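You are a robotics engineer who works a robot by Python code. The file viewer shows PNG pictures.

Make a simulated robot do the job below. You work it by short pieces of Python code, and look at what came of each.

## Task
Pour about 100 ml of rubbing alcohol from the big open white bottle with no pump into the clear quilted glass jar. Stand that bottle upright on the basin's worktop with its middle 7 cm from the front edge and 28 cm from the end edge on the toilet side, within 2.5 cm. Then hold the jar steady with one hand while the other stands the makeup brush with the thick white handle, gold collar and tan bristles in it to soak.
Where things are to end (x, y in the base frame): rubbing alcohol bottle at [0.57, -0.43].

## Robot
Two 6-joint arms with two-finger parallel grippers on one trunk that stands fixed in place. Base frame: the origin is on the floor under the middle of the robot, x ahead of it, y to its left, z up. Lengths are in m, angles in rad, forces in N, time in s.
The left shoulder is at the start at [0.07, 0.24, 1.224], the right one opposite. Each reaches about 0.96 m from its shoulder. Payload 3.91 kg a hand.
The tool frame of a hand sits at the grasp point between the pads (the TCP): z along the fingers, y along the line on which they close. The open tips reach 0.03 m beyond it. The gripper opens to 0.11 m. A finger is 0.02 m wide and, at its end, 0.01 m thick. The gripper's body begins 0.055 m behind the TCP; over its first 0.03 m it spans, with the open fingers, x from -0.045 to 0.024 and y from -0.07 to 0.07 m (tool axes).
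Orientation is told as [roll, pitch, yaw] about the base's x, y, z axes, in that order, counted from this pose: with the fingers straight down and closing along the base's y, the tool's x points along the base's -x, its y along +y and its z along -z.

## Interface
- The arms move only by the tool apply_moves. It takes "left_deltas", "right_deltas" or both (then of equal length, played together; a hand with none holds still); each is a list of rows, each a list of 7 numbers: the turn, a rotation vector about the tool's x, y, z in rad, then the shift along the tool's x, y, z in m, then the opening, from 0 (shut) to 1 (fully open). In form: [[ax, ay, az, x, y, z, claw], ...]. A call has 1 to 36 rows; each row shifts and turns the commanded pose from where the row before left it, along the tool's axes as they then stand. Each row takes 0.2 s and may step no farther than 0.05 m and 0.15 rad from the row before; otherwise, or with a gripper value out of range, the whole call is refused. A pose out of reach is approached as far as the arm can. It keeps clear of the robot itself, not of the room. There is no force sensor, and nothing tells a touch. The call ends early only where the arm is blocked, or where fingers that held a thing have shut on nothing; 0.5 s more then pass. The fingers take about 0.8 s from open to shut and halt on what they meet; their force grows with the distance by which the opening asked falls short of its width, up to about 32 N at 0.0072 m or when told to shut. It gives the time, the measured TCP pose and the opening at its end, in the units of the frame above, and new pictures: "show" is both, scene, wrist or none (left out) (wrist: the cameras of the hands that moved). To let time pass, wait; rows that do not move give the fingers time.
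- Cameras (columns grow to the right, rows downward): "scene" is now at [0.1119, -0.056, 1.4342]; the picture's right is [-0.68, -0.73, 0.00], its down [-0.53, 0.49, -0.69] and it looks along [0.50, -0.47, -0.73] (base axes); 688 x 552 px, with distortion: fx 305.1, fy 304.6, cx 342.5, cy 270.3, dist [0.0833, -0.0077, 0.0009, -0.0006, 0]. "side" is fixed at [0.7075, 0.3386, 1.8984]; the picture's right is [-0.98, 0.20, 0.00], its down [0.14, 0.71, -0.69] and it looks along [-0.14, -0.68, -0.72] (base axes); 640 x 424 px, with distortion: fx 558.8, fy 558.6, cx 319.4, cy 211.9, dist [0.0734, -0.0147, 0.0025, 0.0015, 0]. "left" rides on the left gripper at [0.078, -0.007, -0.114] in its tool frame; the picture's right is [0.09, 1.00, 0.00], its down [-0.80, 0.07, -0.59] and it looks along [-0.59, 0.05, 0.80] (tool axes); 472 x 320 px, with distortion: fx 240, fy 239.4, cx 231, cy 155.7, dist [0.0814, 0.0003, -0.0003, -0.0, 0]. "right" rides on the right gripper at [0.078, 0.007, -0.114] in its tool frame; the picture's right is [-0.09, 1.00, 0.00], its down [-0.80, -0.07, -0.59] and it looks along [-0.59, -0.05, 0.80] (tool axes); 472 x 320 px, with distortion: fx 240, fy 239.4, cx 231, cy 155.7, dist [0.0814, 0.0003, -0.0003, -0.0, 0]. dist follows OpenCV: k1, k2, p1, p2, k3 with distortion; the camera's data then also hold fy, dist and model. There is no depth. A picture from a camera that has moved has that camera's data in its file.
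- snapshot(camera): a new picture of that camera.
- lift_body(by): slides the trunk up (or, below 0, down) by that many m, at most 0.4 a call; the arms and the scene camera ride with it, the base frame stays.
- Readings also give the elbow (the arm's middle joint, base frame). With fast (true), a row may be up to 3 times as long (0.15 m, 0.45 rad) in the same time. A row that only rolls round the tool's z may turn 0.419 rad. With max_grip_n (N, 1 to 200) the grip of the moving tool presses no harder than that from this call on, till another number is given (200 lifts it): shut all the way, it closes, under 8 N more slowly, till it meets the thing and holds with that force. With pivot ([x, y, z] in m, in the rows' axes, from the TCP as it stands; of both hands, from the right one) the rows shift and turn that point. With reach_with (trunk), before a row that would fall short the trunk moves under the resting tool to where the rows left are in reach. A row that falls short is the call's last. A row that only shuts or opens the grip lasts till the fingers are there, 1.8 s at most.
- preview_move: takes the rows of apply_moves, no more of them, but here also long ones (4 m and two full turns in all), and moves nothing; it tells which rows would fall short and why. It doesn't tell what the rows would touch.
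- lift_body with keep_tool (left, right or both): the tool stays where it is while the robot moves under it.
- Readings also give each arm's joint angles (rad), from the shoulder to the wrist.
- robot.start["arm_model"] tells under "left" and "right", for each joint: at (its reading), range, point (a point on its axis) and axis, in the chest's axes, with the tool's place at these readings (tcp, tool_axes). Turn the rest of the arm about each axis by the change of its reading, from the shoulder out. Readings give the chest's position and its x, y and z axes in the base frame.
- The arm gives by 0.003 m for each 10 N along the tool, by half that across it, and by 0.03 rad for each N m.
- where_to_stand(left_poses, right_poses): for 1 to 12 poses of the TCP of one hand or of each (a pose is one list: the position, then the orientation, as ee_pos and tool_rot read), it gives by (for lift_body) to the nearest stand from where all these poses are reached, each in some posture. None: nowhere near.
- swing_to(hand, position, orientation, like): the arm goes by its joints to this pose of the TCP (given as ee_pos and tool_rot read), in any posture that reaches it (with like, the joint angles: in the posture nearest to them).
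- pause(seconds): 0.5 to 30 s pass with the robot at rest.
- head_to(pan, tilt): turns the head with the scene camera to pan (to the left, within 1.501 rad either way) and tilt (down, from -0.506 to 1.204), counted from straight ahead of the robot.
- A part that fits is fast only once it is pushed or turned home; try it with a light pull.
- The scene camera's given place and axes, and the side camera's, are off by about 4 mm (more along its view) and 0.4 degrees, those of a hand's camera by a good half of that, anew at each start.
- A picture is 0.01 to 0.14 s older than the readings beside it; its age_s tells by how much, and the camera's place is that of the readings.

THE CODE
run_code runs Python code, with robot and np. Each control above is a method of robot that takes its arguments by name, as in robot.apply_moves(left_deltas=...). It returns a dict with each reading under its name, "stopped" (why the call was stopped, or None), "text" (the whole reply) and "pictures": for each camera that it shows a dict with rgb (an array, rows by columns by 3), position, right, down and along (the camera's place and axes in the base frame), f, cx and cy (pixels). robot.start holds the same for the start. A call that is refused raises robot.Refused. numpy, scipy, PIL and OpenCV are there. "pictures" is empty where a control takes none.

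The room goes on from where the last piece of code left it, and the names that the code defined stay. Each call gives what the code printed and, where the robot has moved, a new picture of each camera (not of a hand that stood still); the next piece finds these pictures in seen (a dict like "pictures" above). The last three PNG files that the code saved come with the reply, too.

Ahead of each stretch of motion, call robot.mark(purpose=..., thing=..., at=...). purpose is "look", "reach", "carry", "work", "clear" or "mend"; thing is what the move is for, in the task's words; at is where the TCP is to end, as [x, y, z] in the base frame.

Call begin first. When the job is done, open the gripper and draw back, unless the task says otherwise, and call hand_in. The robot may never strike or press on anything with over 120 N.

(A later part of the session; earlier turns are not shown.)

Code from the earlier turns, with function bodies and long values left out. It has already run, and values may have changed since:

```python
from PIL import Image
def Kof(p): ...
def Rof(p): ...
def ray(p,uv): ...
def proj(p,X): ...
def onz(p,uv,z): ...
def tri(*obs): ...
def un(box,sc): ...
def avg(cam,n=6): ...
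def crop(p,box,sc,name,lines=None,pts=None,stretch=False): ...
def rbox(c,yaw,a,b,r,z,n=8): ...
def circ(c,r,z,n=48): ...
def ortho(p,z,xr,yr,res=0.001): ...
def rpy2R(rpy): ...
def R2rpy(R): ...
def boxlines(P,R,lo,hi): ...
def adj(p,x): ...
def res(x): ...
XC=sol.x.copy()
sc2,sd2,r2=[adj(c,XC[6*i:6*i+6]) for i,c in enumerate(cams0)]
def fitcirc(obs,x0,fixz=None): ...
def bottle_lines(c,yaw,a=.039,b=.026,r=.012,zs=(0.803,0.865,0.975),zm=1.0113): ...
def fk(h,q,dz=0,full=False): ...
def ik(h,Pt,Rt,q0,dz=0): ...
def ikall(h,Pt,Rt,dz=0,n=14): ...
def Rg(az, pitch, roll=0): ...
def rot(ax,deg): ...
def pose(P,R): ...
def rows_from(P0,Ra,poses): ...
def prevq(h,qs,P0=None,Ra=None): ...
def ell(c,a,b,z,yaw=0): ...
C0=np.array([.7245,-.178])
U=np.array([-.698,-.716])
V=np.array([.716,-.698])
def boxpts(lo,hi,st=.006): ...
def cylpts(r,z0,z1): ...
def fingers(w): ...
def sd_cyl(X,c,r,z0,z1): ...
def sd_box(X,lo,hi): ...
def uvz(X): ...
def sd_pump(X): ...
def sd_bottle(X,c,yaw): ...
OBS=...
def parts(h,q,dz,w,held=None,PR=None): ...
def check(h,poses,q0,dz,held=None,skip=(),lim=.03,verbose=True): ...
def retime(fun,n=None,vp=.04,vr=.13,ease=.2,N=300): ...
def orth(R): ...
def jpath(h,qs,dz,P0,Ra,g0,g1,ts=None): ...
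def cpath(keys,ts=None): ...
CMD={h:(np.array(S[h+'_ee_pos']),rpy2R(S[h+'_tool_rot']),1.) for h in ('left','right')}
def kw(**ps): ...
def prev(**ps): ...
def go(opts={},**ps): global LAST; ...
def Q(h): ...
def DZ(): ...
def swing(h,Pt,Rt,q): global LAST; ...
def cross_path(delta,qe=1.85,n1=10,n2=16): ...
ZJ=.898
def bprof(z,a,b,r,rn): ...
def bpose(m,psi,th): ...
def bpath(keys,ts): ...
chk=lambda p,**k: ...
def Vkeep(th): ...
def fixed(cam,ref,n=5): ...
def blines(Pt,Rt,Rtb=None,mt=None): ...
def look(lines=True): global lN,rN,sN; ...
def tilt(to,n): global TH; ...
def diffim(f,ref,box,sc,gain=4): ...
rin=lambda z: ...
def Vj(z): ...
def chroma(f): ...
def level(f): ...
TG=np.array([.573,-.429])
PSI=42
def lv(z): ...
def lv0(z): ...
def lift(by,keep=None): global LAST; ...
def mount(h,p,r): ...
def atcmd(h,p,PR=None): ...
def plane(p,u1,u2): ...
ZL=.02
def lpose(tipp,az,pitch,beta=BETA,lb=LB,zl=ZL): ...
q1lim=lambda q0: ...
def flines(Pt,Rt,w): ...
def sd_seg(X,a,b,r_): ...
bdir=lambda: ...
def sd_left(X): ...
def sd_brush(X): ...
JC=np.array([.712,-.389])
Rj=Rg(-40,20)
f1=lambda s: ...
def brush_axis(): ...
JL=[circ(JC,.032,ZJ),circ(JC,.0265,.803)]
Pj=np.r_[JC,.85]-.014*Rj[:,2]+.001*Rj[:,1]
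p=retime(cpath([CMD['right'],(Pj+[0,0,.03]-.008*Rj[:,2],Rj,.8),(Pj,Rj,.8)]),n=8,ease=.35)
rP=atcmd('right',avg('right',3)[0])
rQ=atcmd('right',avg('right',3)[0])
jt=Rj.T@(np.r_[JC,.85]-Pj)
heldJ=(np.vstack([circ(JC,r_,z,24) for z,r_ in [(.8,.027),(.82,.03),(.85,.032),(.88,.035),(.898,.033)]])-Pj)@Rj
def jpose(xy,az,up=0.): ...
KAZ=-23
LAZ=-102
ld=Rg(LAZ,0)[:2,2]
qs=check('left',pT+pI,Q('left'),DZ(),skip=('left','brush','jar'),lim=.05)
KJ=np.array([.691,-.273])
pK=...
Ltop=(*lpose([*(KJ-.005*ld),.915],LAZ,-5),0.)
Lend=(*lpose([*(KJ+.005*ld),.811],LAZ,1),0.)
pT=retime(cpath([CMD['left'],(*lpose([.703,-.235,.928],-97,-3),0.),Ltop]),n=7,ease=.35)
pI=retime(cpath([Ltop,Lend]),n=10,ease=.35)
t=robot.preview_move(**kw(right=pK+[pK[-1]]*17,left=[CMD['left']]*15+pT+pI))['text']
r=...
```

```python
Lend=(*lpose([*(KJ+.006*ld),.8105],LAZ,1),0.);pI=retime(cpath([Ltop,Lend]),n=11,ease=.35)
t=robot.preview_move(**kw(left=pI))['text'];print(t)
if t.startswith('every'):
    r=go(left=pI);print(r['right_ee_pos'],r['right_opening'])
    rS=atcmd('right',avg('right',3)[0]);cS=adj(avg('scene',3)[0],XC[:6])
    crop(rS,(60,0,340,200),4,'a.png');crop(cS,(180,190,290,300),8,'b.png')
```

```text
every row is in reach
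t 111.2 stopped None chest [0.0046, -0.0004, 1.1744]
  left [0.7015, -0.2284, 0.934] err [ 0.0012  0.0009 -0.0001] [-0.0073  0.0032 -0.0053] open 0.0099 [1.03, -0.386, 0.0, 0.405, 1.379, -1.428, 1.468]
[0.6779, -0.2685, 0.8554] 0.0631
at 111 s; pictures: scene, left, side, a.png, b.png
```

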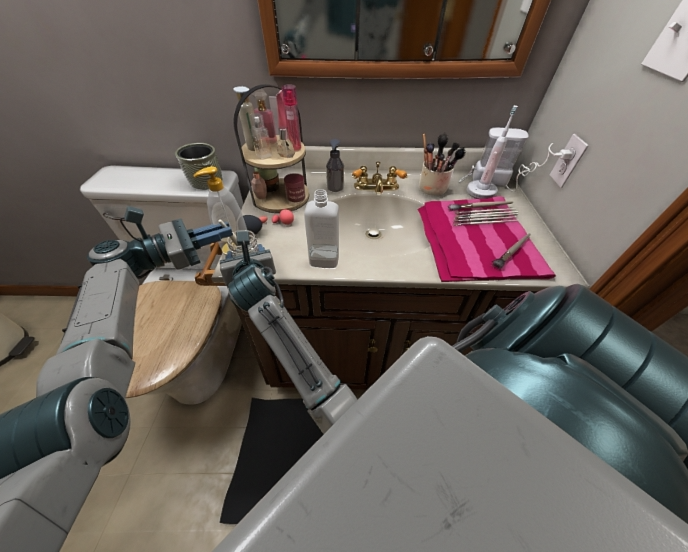

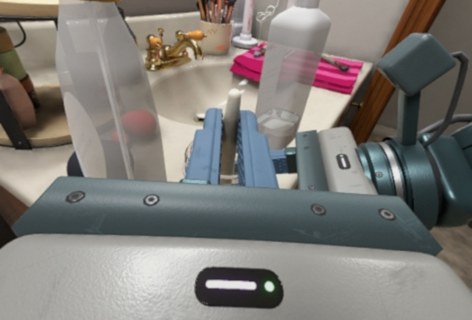

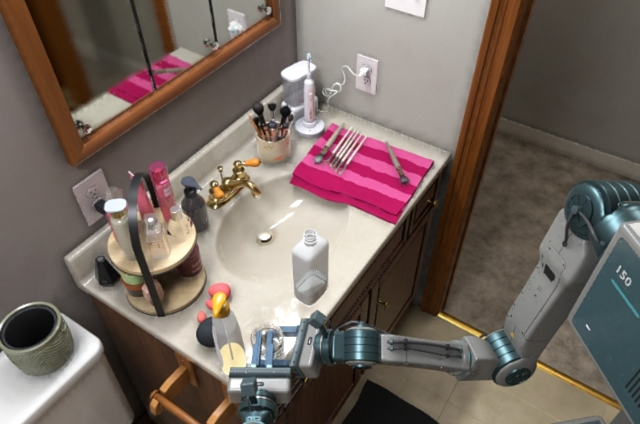

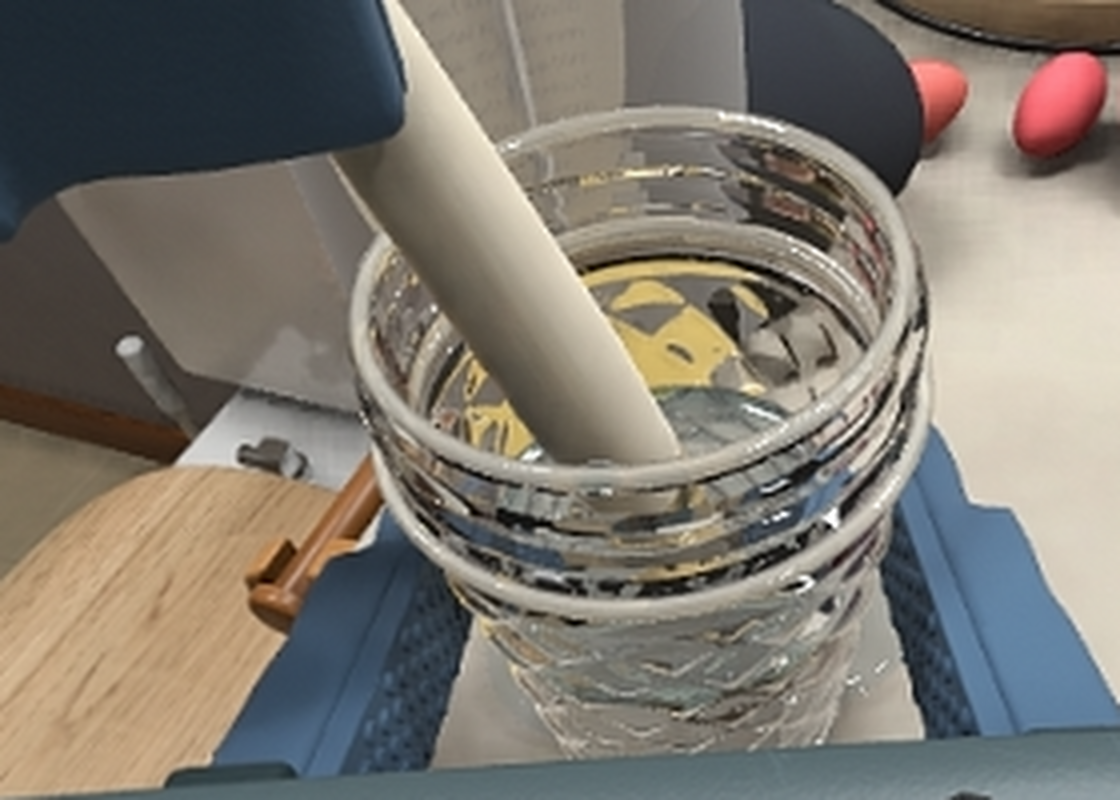

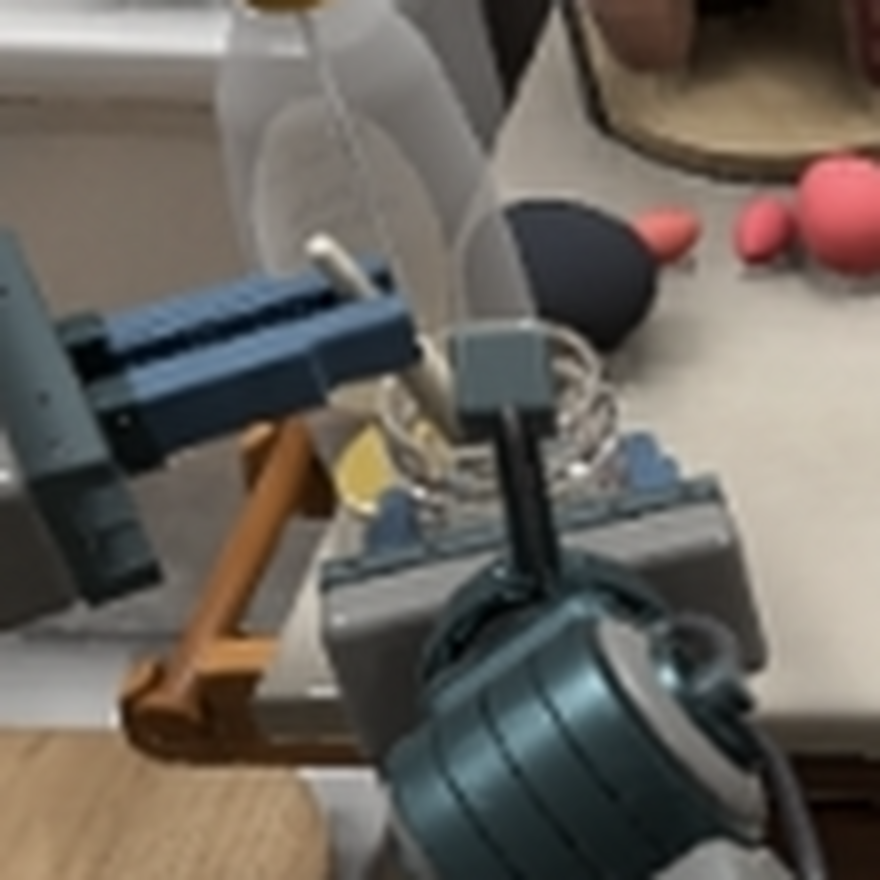

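```python
Pout=np.array([.705,-.115,.955]);Rout=Rg(-92,2)
robot.mark(purpose='clear',thing='makeup brush with the thick white handle',at=Pout.tolist())
r=go(left=[(Lend[0],Lend[1],.16),(Lend[0],Lend[1],.36)])
rT0=atcmd('right',avg('right',1)[0])
p=retime(cpath([CMD['left'],(Lend[0]-.04*Lend[1][:,2]+[-.003,0,.008],Lend[1],.4),(Pout,Rout,.8)]),n=8,ease=.35)
t=robot.preview_move(**kw(left=p))['text'];print(t)
if t.startswith('every'): r=go(left=p)
rT=atcmd('right',avg('right',3)[0]);lT=atcmd('left',avg('left',4)[0])
Image.fromarray(np.hstack([crop(f,(60,0,340,200),2,None) for f in (rT0,rT)])).save('a.png');crop(lT,(140,40,340,200),5,'b.png')
```

```text
t 113.4 stopped None chest [0.0051, -0.0006, 1.1743]
  left [0.7012, -0.2287, 0.9336] err [ 0.0009  0.0006 -0.0005] [ 0.0004  0.0004 -0.0054] open 0.0396 [1.023, -0.387, 0.0, 0.422, 1.367, -1.429, 1.478]
every row is in reach
t 116.4 stopped None chest [0.005, -0.0003, 1.1743]
  left [0.7062, -0.1147, 0.955] err [0.0012 0.0003 0.    ] [ 0.0009  0.0006 -0.0029] open 0.0882 [0.768, -0.269, 0.0, 1.012, 1.314, -1.475, 1.796]
at 116 s; pictures: scene, left, side, a.png, b.png
```

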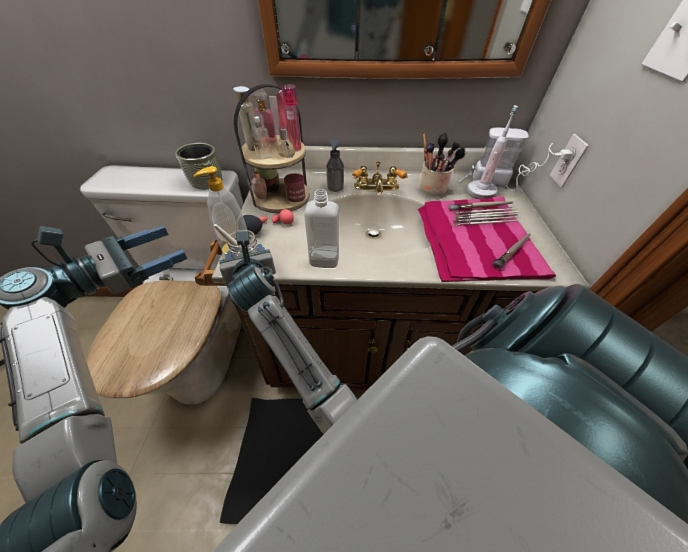

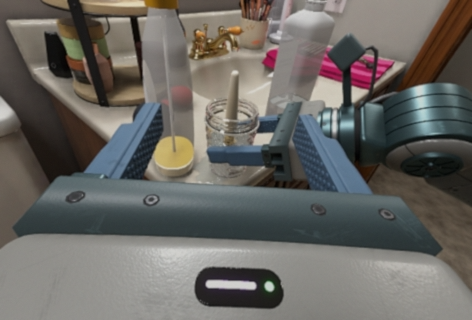

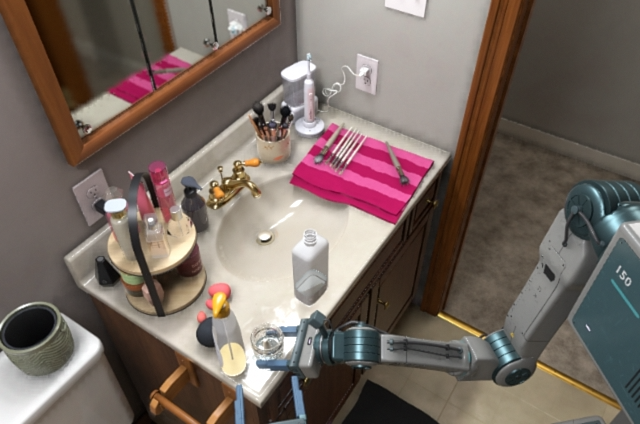

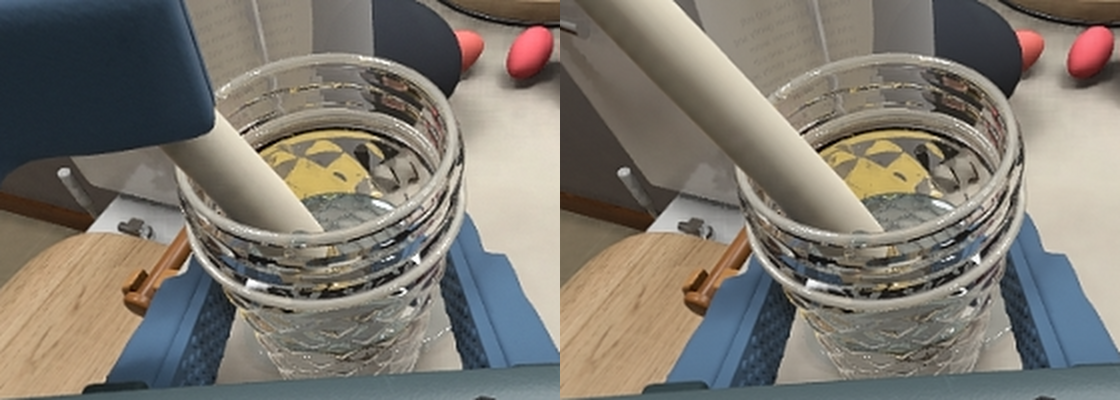

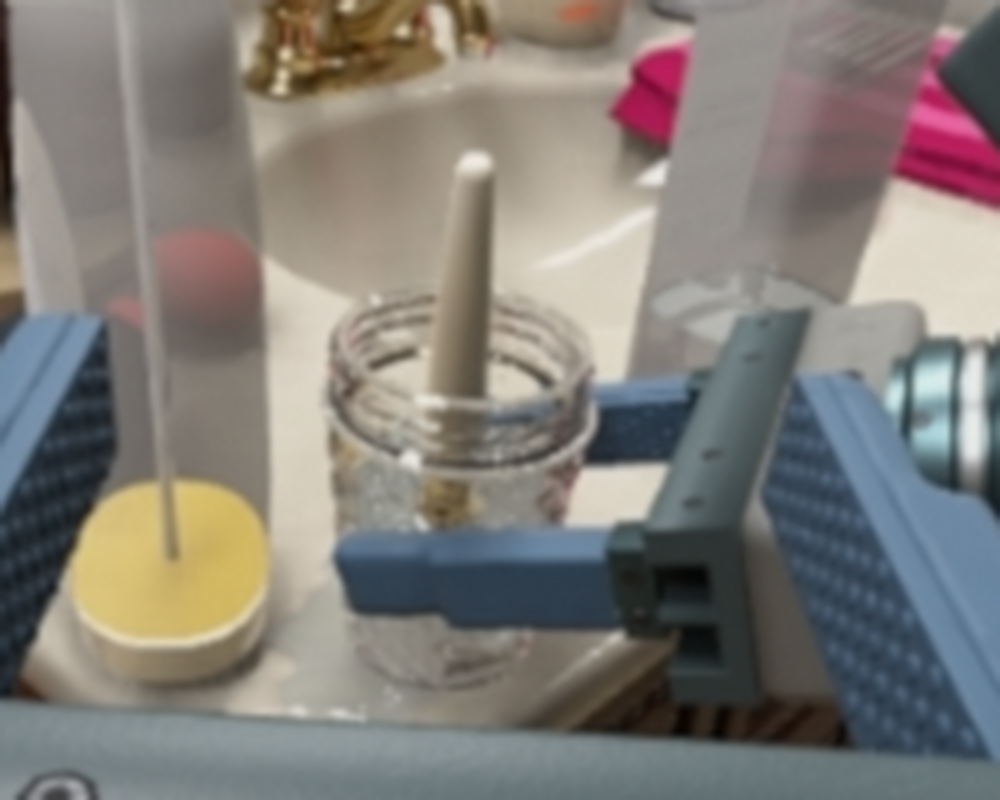

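```python
OBS.pop('brush');OBS.pop('left')
Pk,Rk,_=CMD['right']
heldJB=np.vstack([heldJ,(np.vstack([circ(KJ+[0,y],.008,z,8) for y,z in [(.022,.9),(.034,.925),(.046,.955)]])-Pk)@Rk])
pB=retime(cpath([CMD['right'],jpose(KJ+[-.001,-.002],KAZ,.007),jpose((JC+KJ)/2+[-.016,-.002],-32,.011),jpose(JC+[-.002,.002],-40,.008),(Pj-[0,0,.0008],Rj,0.)]),n=16,ease=.3)
check('right',[(a,b,.575) for a,b,g_ in pB],Q('right'),DZ(),held=heldJB,skip=('jar',),lim=.03)
t=robot.preview_move(**kw(right=pB))['text'];print(t)
if t.startswith('every'):
    robot.mark(purpose='carry',thing='clear quilted glass jar',at=Pj.tolist())
    r=go(right=pB)
```

```text
right 16 rows; qmin [ 0.23 -0.12  0.    1.64 -0.72 -1.04 -2.71] qmax [ 0.34  0.07  0.    1.81 -0.57 -0.88 -2.37] end [ 0.34  0.07  0.    1.64 -0.72 -1.02 -2.37]
  near: {('body', 'bottle'): (0.017, 13), ('box', 'top'): (0.028, 15), ('fing', 'pump'): (0.018, 5), ('fing', 'sponge'): (0.025, 15), ('held', 'top'): (-0.003, 15), ('held', 'pump'): (0.015, 0)}
every row is in reach
t 119.9 stopped None chest [0.0052, -0.0007, 1.1743]
  right [0.7009, -0.3809, 0.8564] err [-0.0004  0.0004  0.0024] [0.0018 0.006  0.004 ] open 0.0631 [0.337, 0.066, 0.0, 1.656, -0.716, -1.031, -2.388]
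at 120 s; pictures: scene, right, side
```

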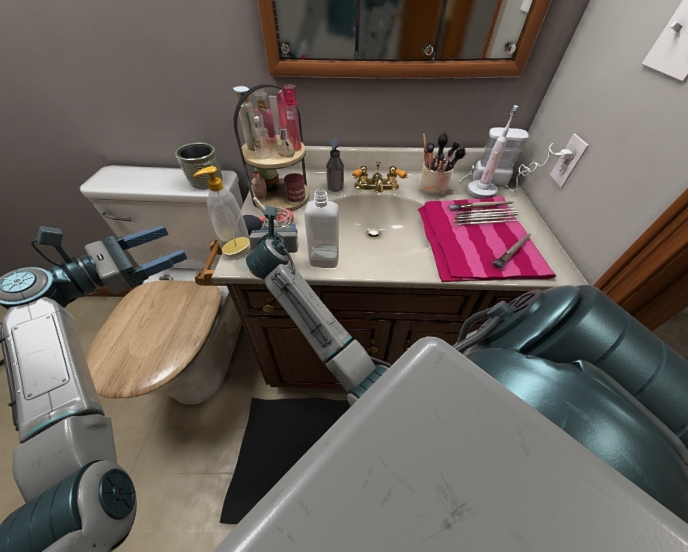

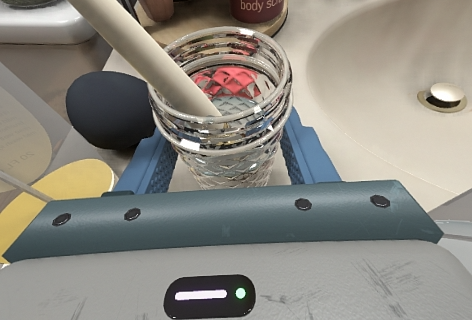

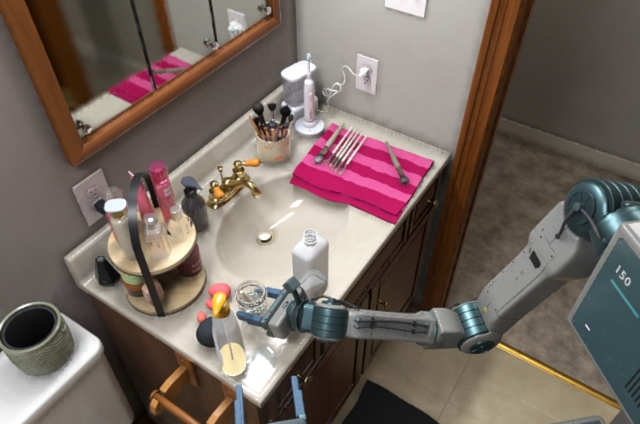

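```python
OBS['brush']=lambda X:sd_seg(X,np.r_[JC+[.003,.02],.9],np.r_[JC+[.008,.046],.955],.009)
Pc,Rc,_=CMD['right']
for Pe,az,pt in [([.56,-.27,.92],-22,10),([.57,-.275,.92],-25,12),([.59,-.285,.93],-28,15)]:
    pO=retime(cpath([(Pc,Rc,.76),(Pc-.06*Rc[:,2]+[.002,.002,0],Rc,.76),(np.array(Pe),Rg(az,pt),.76)]),n=11,ease=.3)
    check('right',pO,Q('right'),DZ(),lim=.05);check('right',pO[-1:],Q('right'),DZ(),lim=.1);prev(right=pO)
```

```text
right 11 rows; qmin [-0.03 -0.18  0.    1.65 -0.8  -1.08 -2.84] qmax [ 0.33  0.06  0.    2.2  -0.58 -0.79 -2.37] end [-0.03 -0.18  0.    2.2  -0.58 -0.79 -2.84]
  near: {('body', 'top'): (0.049, 0), ('body', 'jar'): (0.025, 0), ('body', 'pump'): (0.039, 0), ('body', 'bottle'): (0.017, 0), ('body', 'brush'): (0.04, 0), ('box', 'top'): (0.029, 0), ('box', 'jar'): (0.042, 0), ('flange', 'bottle'): (0.042, 0), ('fing', 'top'): (0.034, 0), ('fing', 'jar'): (0.006, 0), ('fing', 'pump'): (0.025, 1), ('fing', 'sponge'): (0.019, 0), ('fing', 'bottle'): (0.021, 1), ('fing', 'brush'): (0.032, 0)}
right 1 rows; qmin [-0.03 -0.18  0.    2.2  -0.58 -0.79 -2.84] qmax [-0.03 -0.18  0.    2.2  -0.58 -0.79 -2.84] end [-0.03 -0.18  0.    2.2  -0.58 -0.79 -2.84]
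  near: {('fing', 'bottle'): (0.057, 0)}
preview: every row is in reach
right 11 rows; qmin [ 0.01 -0.19  0.    1.65 -0.8  -1.08 -2.81] qmax [ 0.33  0.06  0.    2.17 -0.63 -0.86 -2.37] end [ 0.01 -0.19  0.    2.17 -0.63 -0.86 -2.81]
  near: {('body', 'top'): (0.049, 0), ('body', 'jar'): (0.025, 0), ('body', 'pump'): (0.039, 0), ('body', 'bottle'): (0.017, 0), ('body', 'brush'): (0.04, 0), ('box', 'top'): (0.029, 0), ('box', 'jar'): (0.042, 0), ('flange', 'bottle'): (0.042, 0), ('fing', 'top'): (0.034, 0), ('fing', 'jar'): (0.006, 0), ('fing', 'pump'): (0.025, 1), ('fing', 'sponge'): (0.019, 0), ('fing', 'bottle'): (0.021, 1), ('fing', 'brush'): (0.032, 0)}
right 1 rows; qmin [ 0.01 -0.19  0.    2.17 -0.63 -0.86 -2.81] qmax [ 0.01 -0.19  0.    2.17 -0.63 -0.86 -2.81] end [ 0.01 -0.19  0.    2.17 -0.63 -0.86 -2.81]
  near: {('fing', 'bottle'): (0.051, 0)}
preview: every row is in reach
right 11 rows; qmin [ 0.1  -0.17  0.    1.65 -0.79 -1.09 -2.79] qmax [ 0.33  0.06  0.    2.13 -0.65 -0.98 -2.37] end [ 0.1  -0.17  0.    2.13 -0.65 -0.98 -2.79]
  near: {('body', 'top'): (0.048, 0), ('body', 'jar'): (0.024, 0), ('body', 'pump'): (0.039, 0), ('body', 'bottle'): (0.017, 0), ('body', 'brush'): (0.039, 0), ('box', 'top'): (0.029, 0), ('box', 'jar'): (0.041, 0), ('flange', 'bottle'): (0.042, 0), ('fing', 'top'): (0.033, 0), ('fing', 'jar'): (0.006, 0), ('fing', 'pump'): (0.025, 1), ('fing', 'sponge'): (0.019, 0), ('fing', 'bottle'): (0.021, 2), ('fing', 'brush'): (0.032, 0)}
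right 1 rows; qmin [ 0.1  -0.17  0.    2.13 -0.65 -0.98 -2.79] qmax [ 0.1  -0.17  0.    2.13 -0.65 -0.98 -2.79] end [ 0.1  -0.17  0.    2.13 -0.65 -0.98 -2.79]
  near: {('body', 'bottle'): (0.091, 0), ('fing', 'jar'): (0.096, 0), ('fing', 'bottle'): (0.041, 0)}
preview: every row is in reach
at 120 s; pictures: scene, side
```

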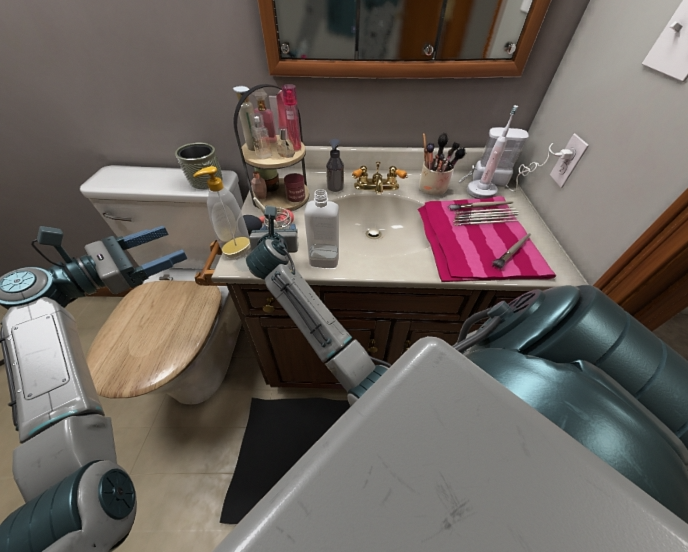

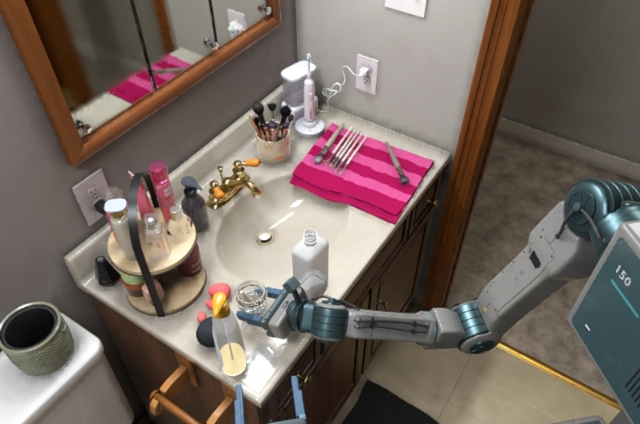

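```python
Pe=np.array([.56,-.27,.92])
robot.mark(purpose='clear',thing='clear quilted glass jar',at=Pe.tolist())
r=go(right=[(Pc,Rc,.6),(Pc,Rc,.76)])
pO=retime(cpath([(Pc,Rc,.76),(Pc-.06*Rc[:,2]+[.002,.002,0],Rc,.76),(Pe,Rg(-22,10),.76)]),n=11,ease=.3)
if r['right_opening']>.08: r=go(right=pO)
lZ=atcmd('left',avg('left',8)[0]);rZ=atcmd('right',avg('right',6)[0]);sZ=fixed('side',sd2,6);cZ=adj(avg('scene',6)[0],XC[:6])
BL=bottle_lines(TG,np.radians(PSI),a=.039,b=.028,zs=(.803,),zm=1.012)
crop(lZ,(170,0,350,160),6,'a.png')
Image.fromarray(np.hstack([crop(f,(50,40,460,424),2,None) for f in (sd2,sZ)])).save('b.png')
crop(cZ,(190,160,370,300),6,'c.png',lines=BL+JL)
print('bottle u,v',(TG-C0)@U,(TG-C0)@V)
```

```text
t 120.6 stopped None chest [0.005, -0.0006, 1.1743]
  right [0.7004, -0.3806, 0.8532] err [-0.0009  0.0007 -0.0008] [0.002  0.0045 0.0038] open 0.0831 [0.337, 0.066, 0.0, 1.653, -0.714, -1.03, -2.386]
t 123.5 stopped None chest [0.003, 0.0003, 1.1753]
  right [0.5597, -0.2709, 0.9213] err [-0.0003 -0.0009  0.0013] [-0.0019  0.0064 -0.0003] open 0.0831 [-0.033, -0.19, 0.0, 2.21, -0.567, -0.806, -2.862]
bottle u,v 0.285463 0.06672399999999994
at 123 s; pictures: scene, right, side, a.png, b.png, c.png
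```

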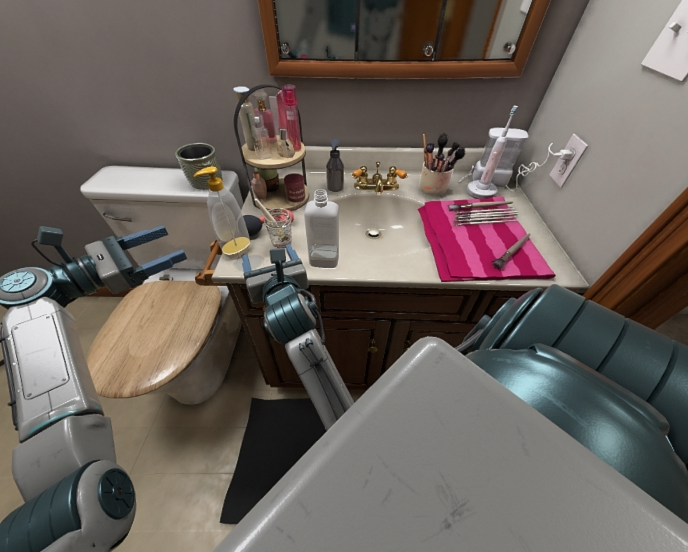

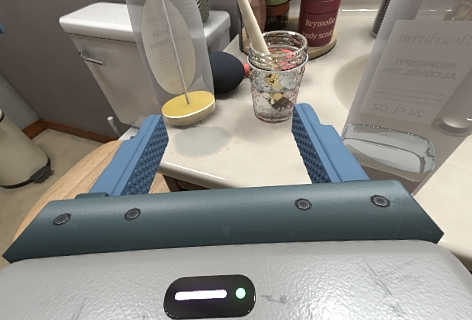

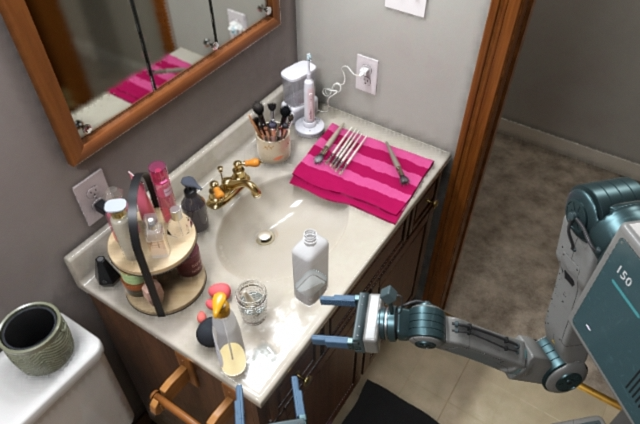

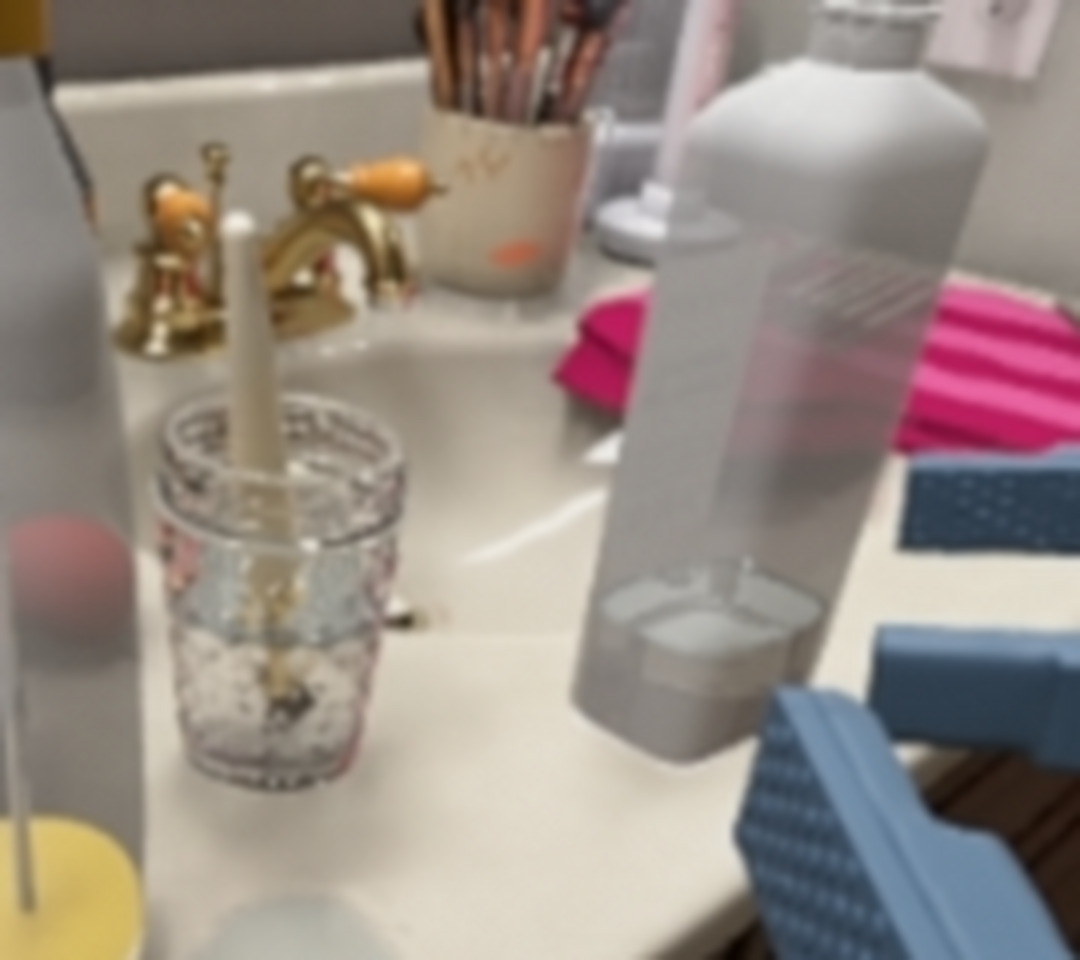

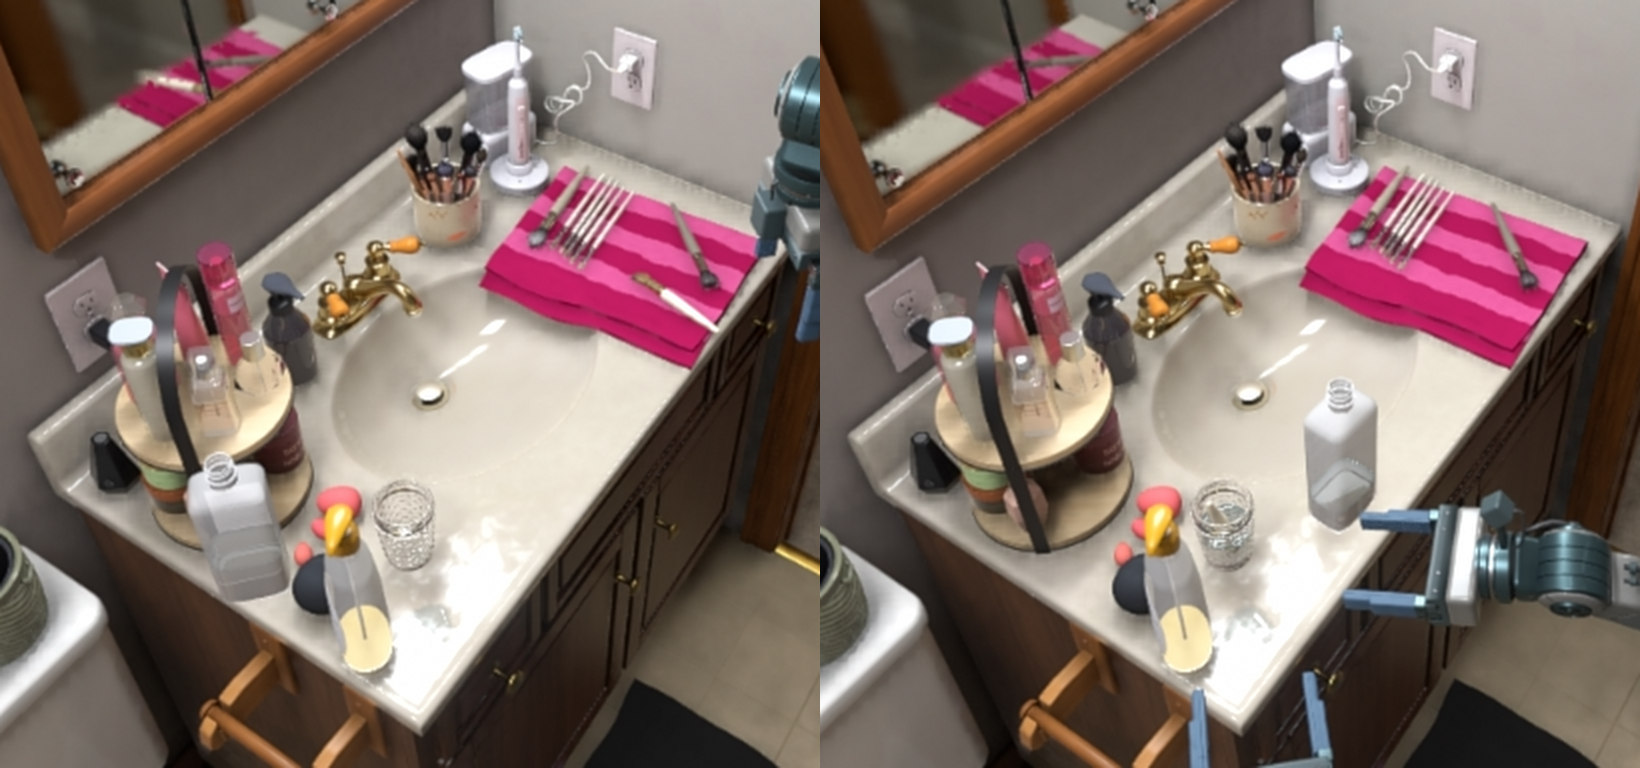

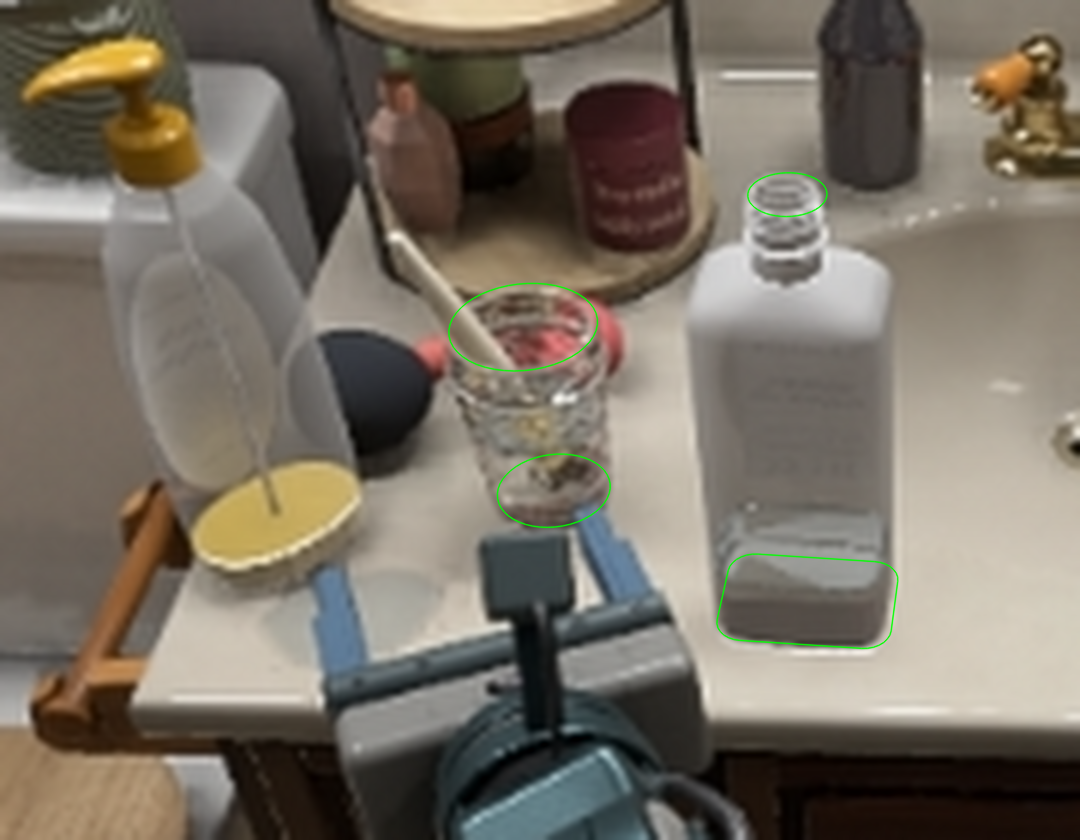

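Request:
hand_in()

```text
Handed in.
```

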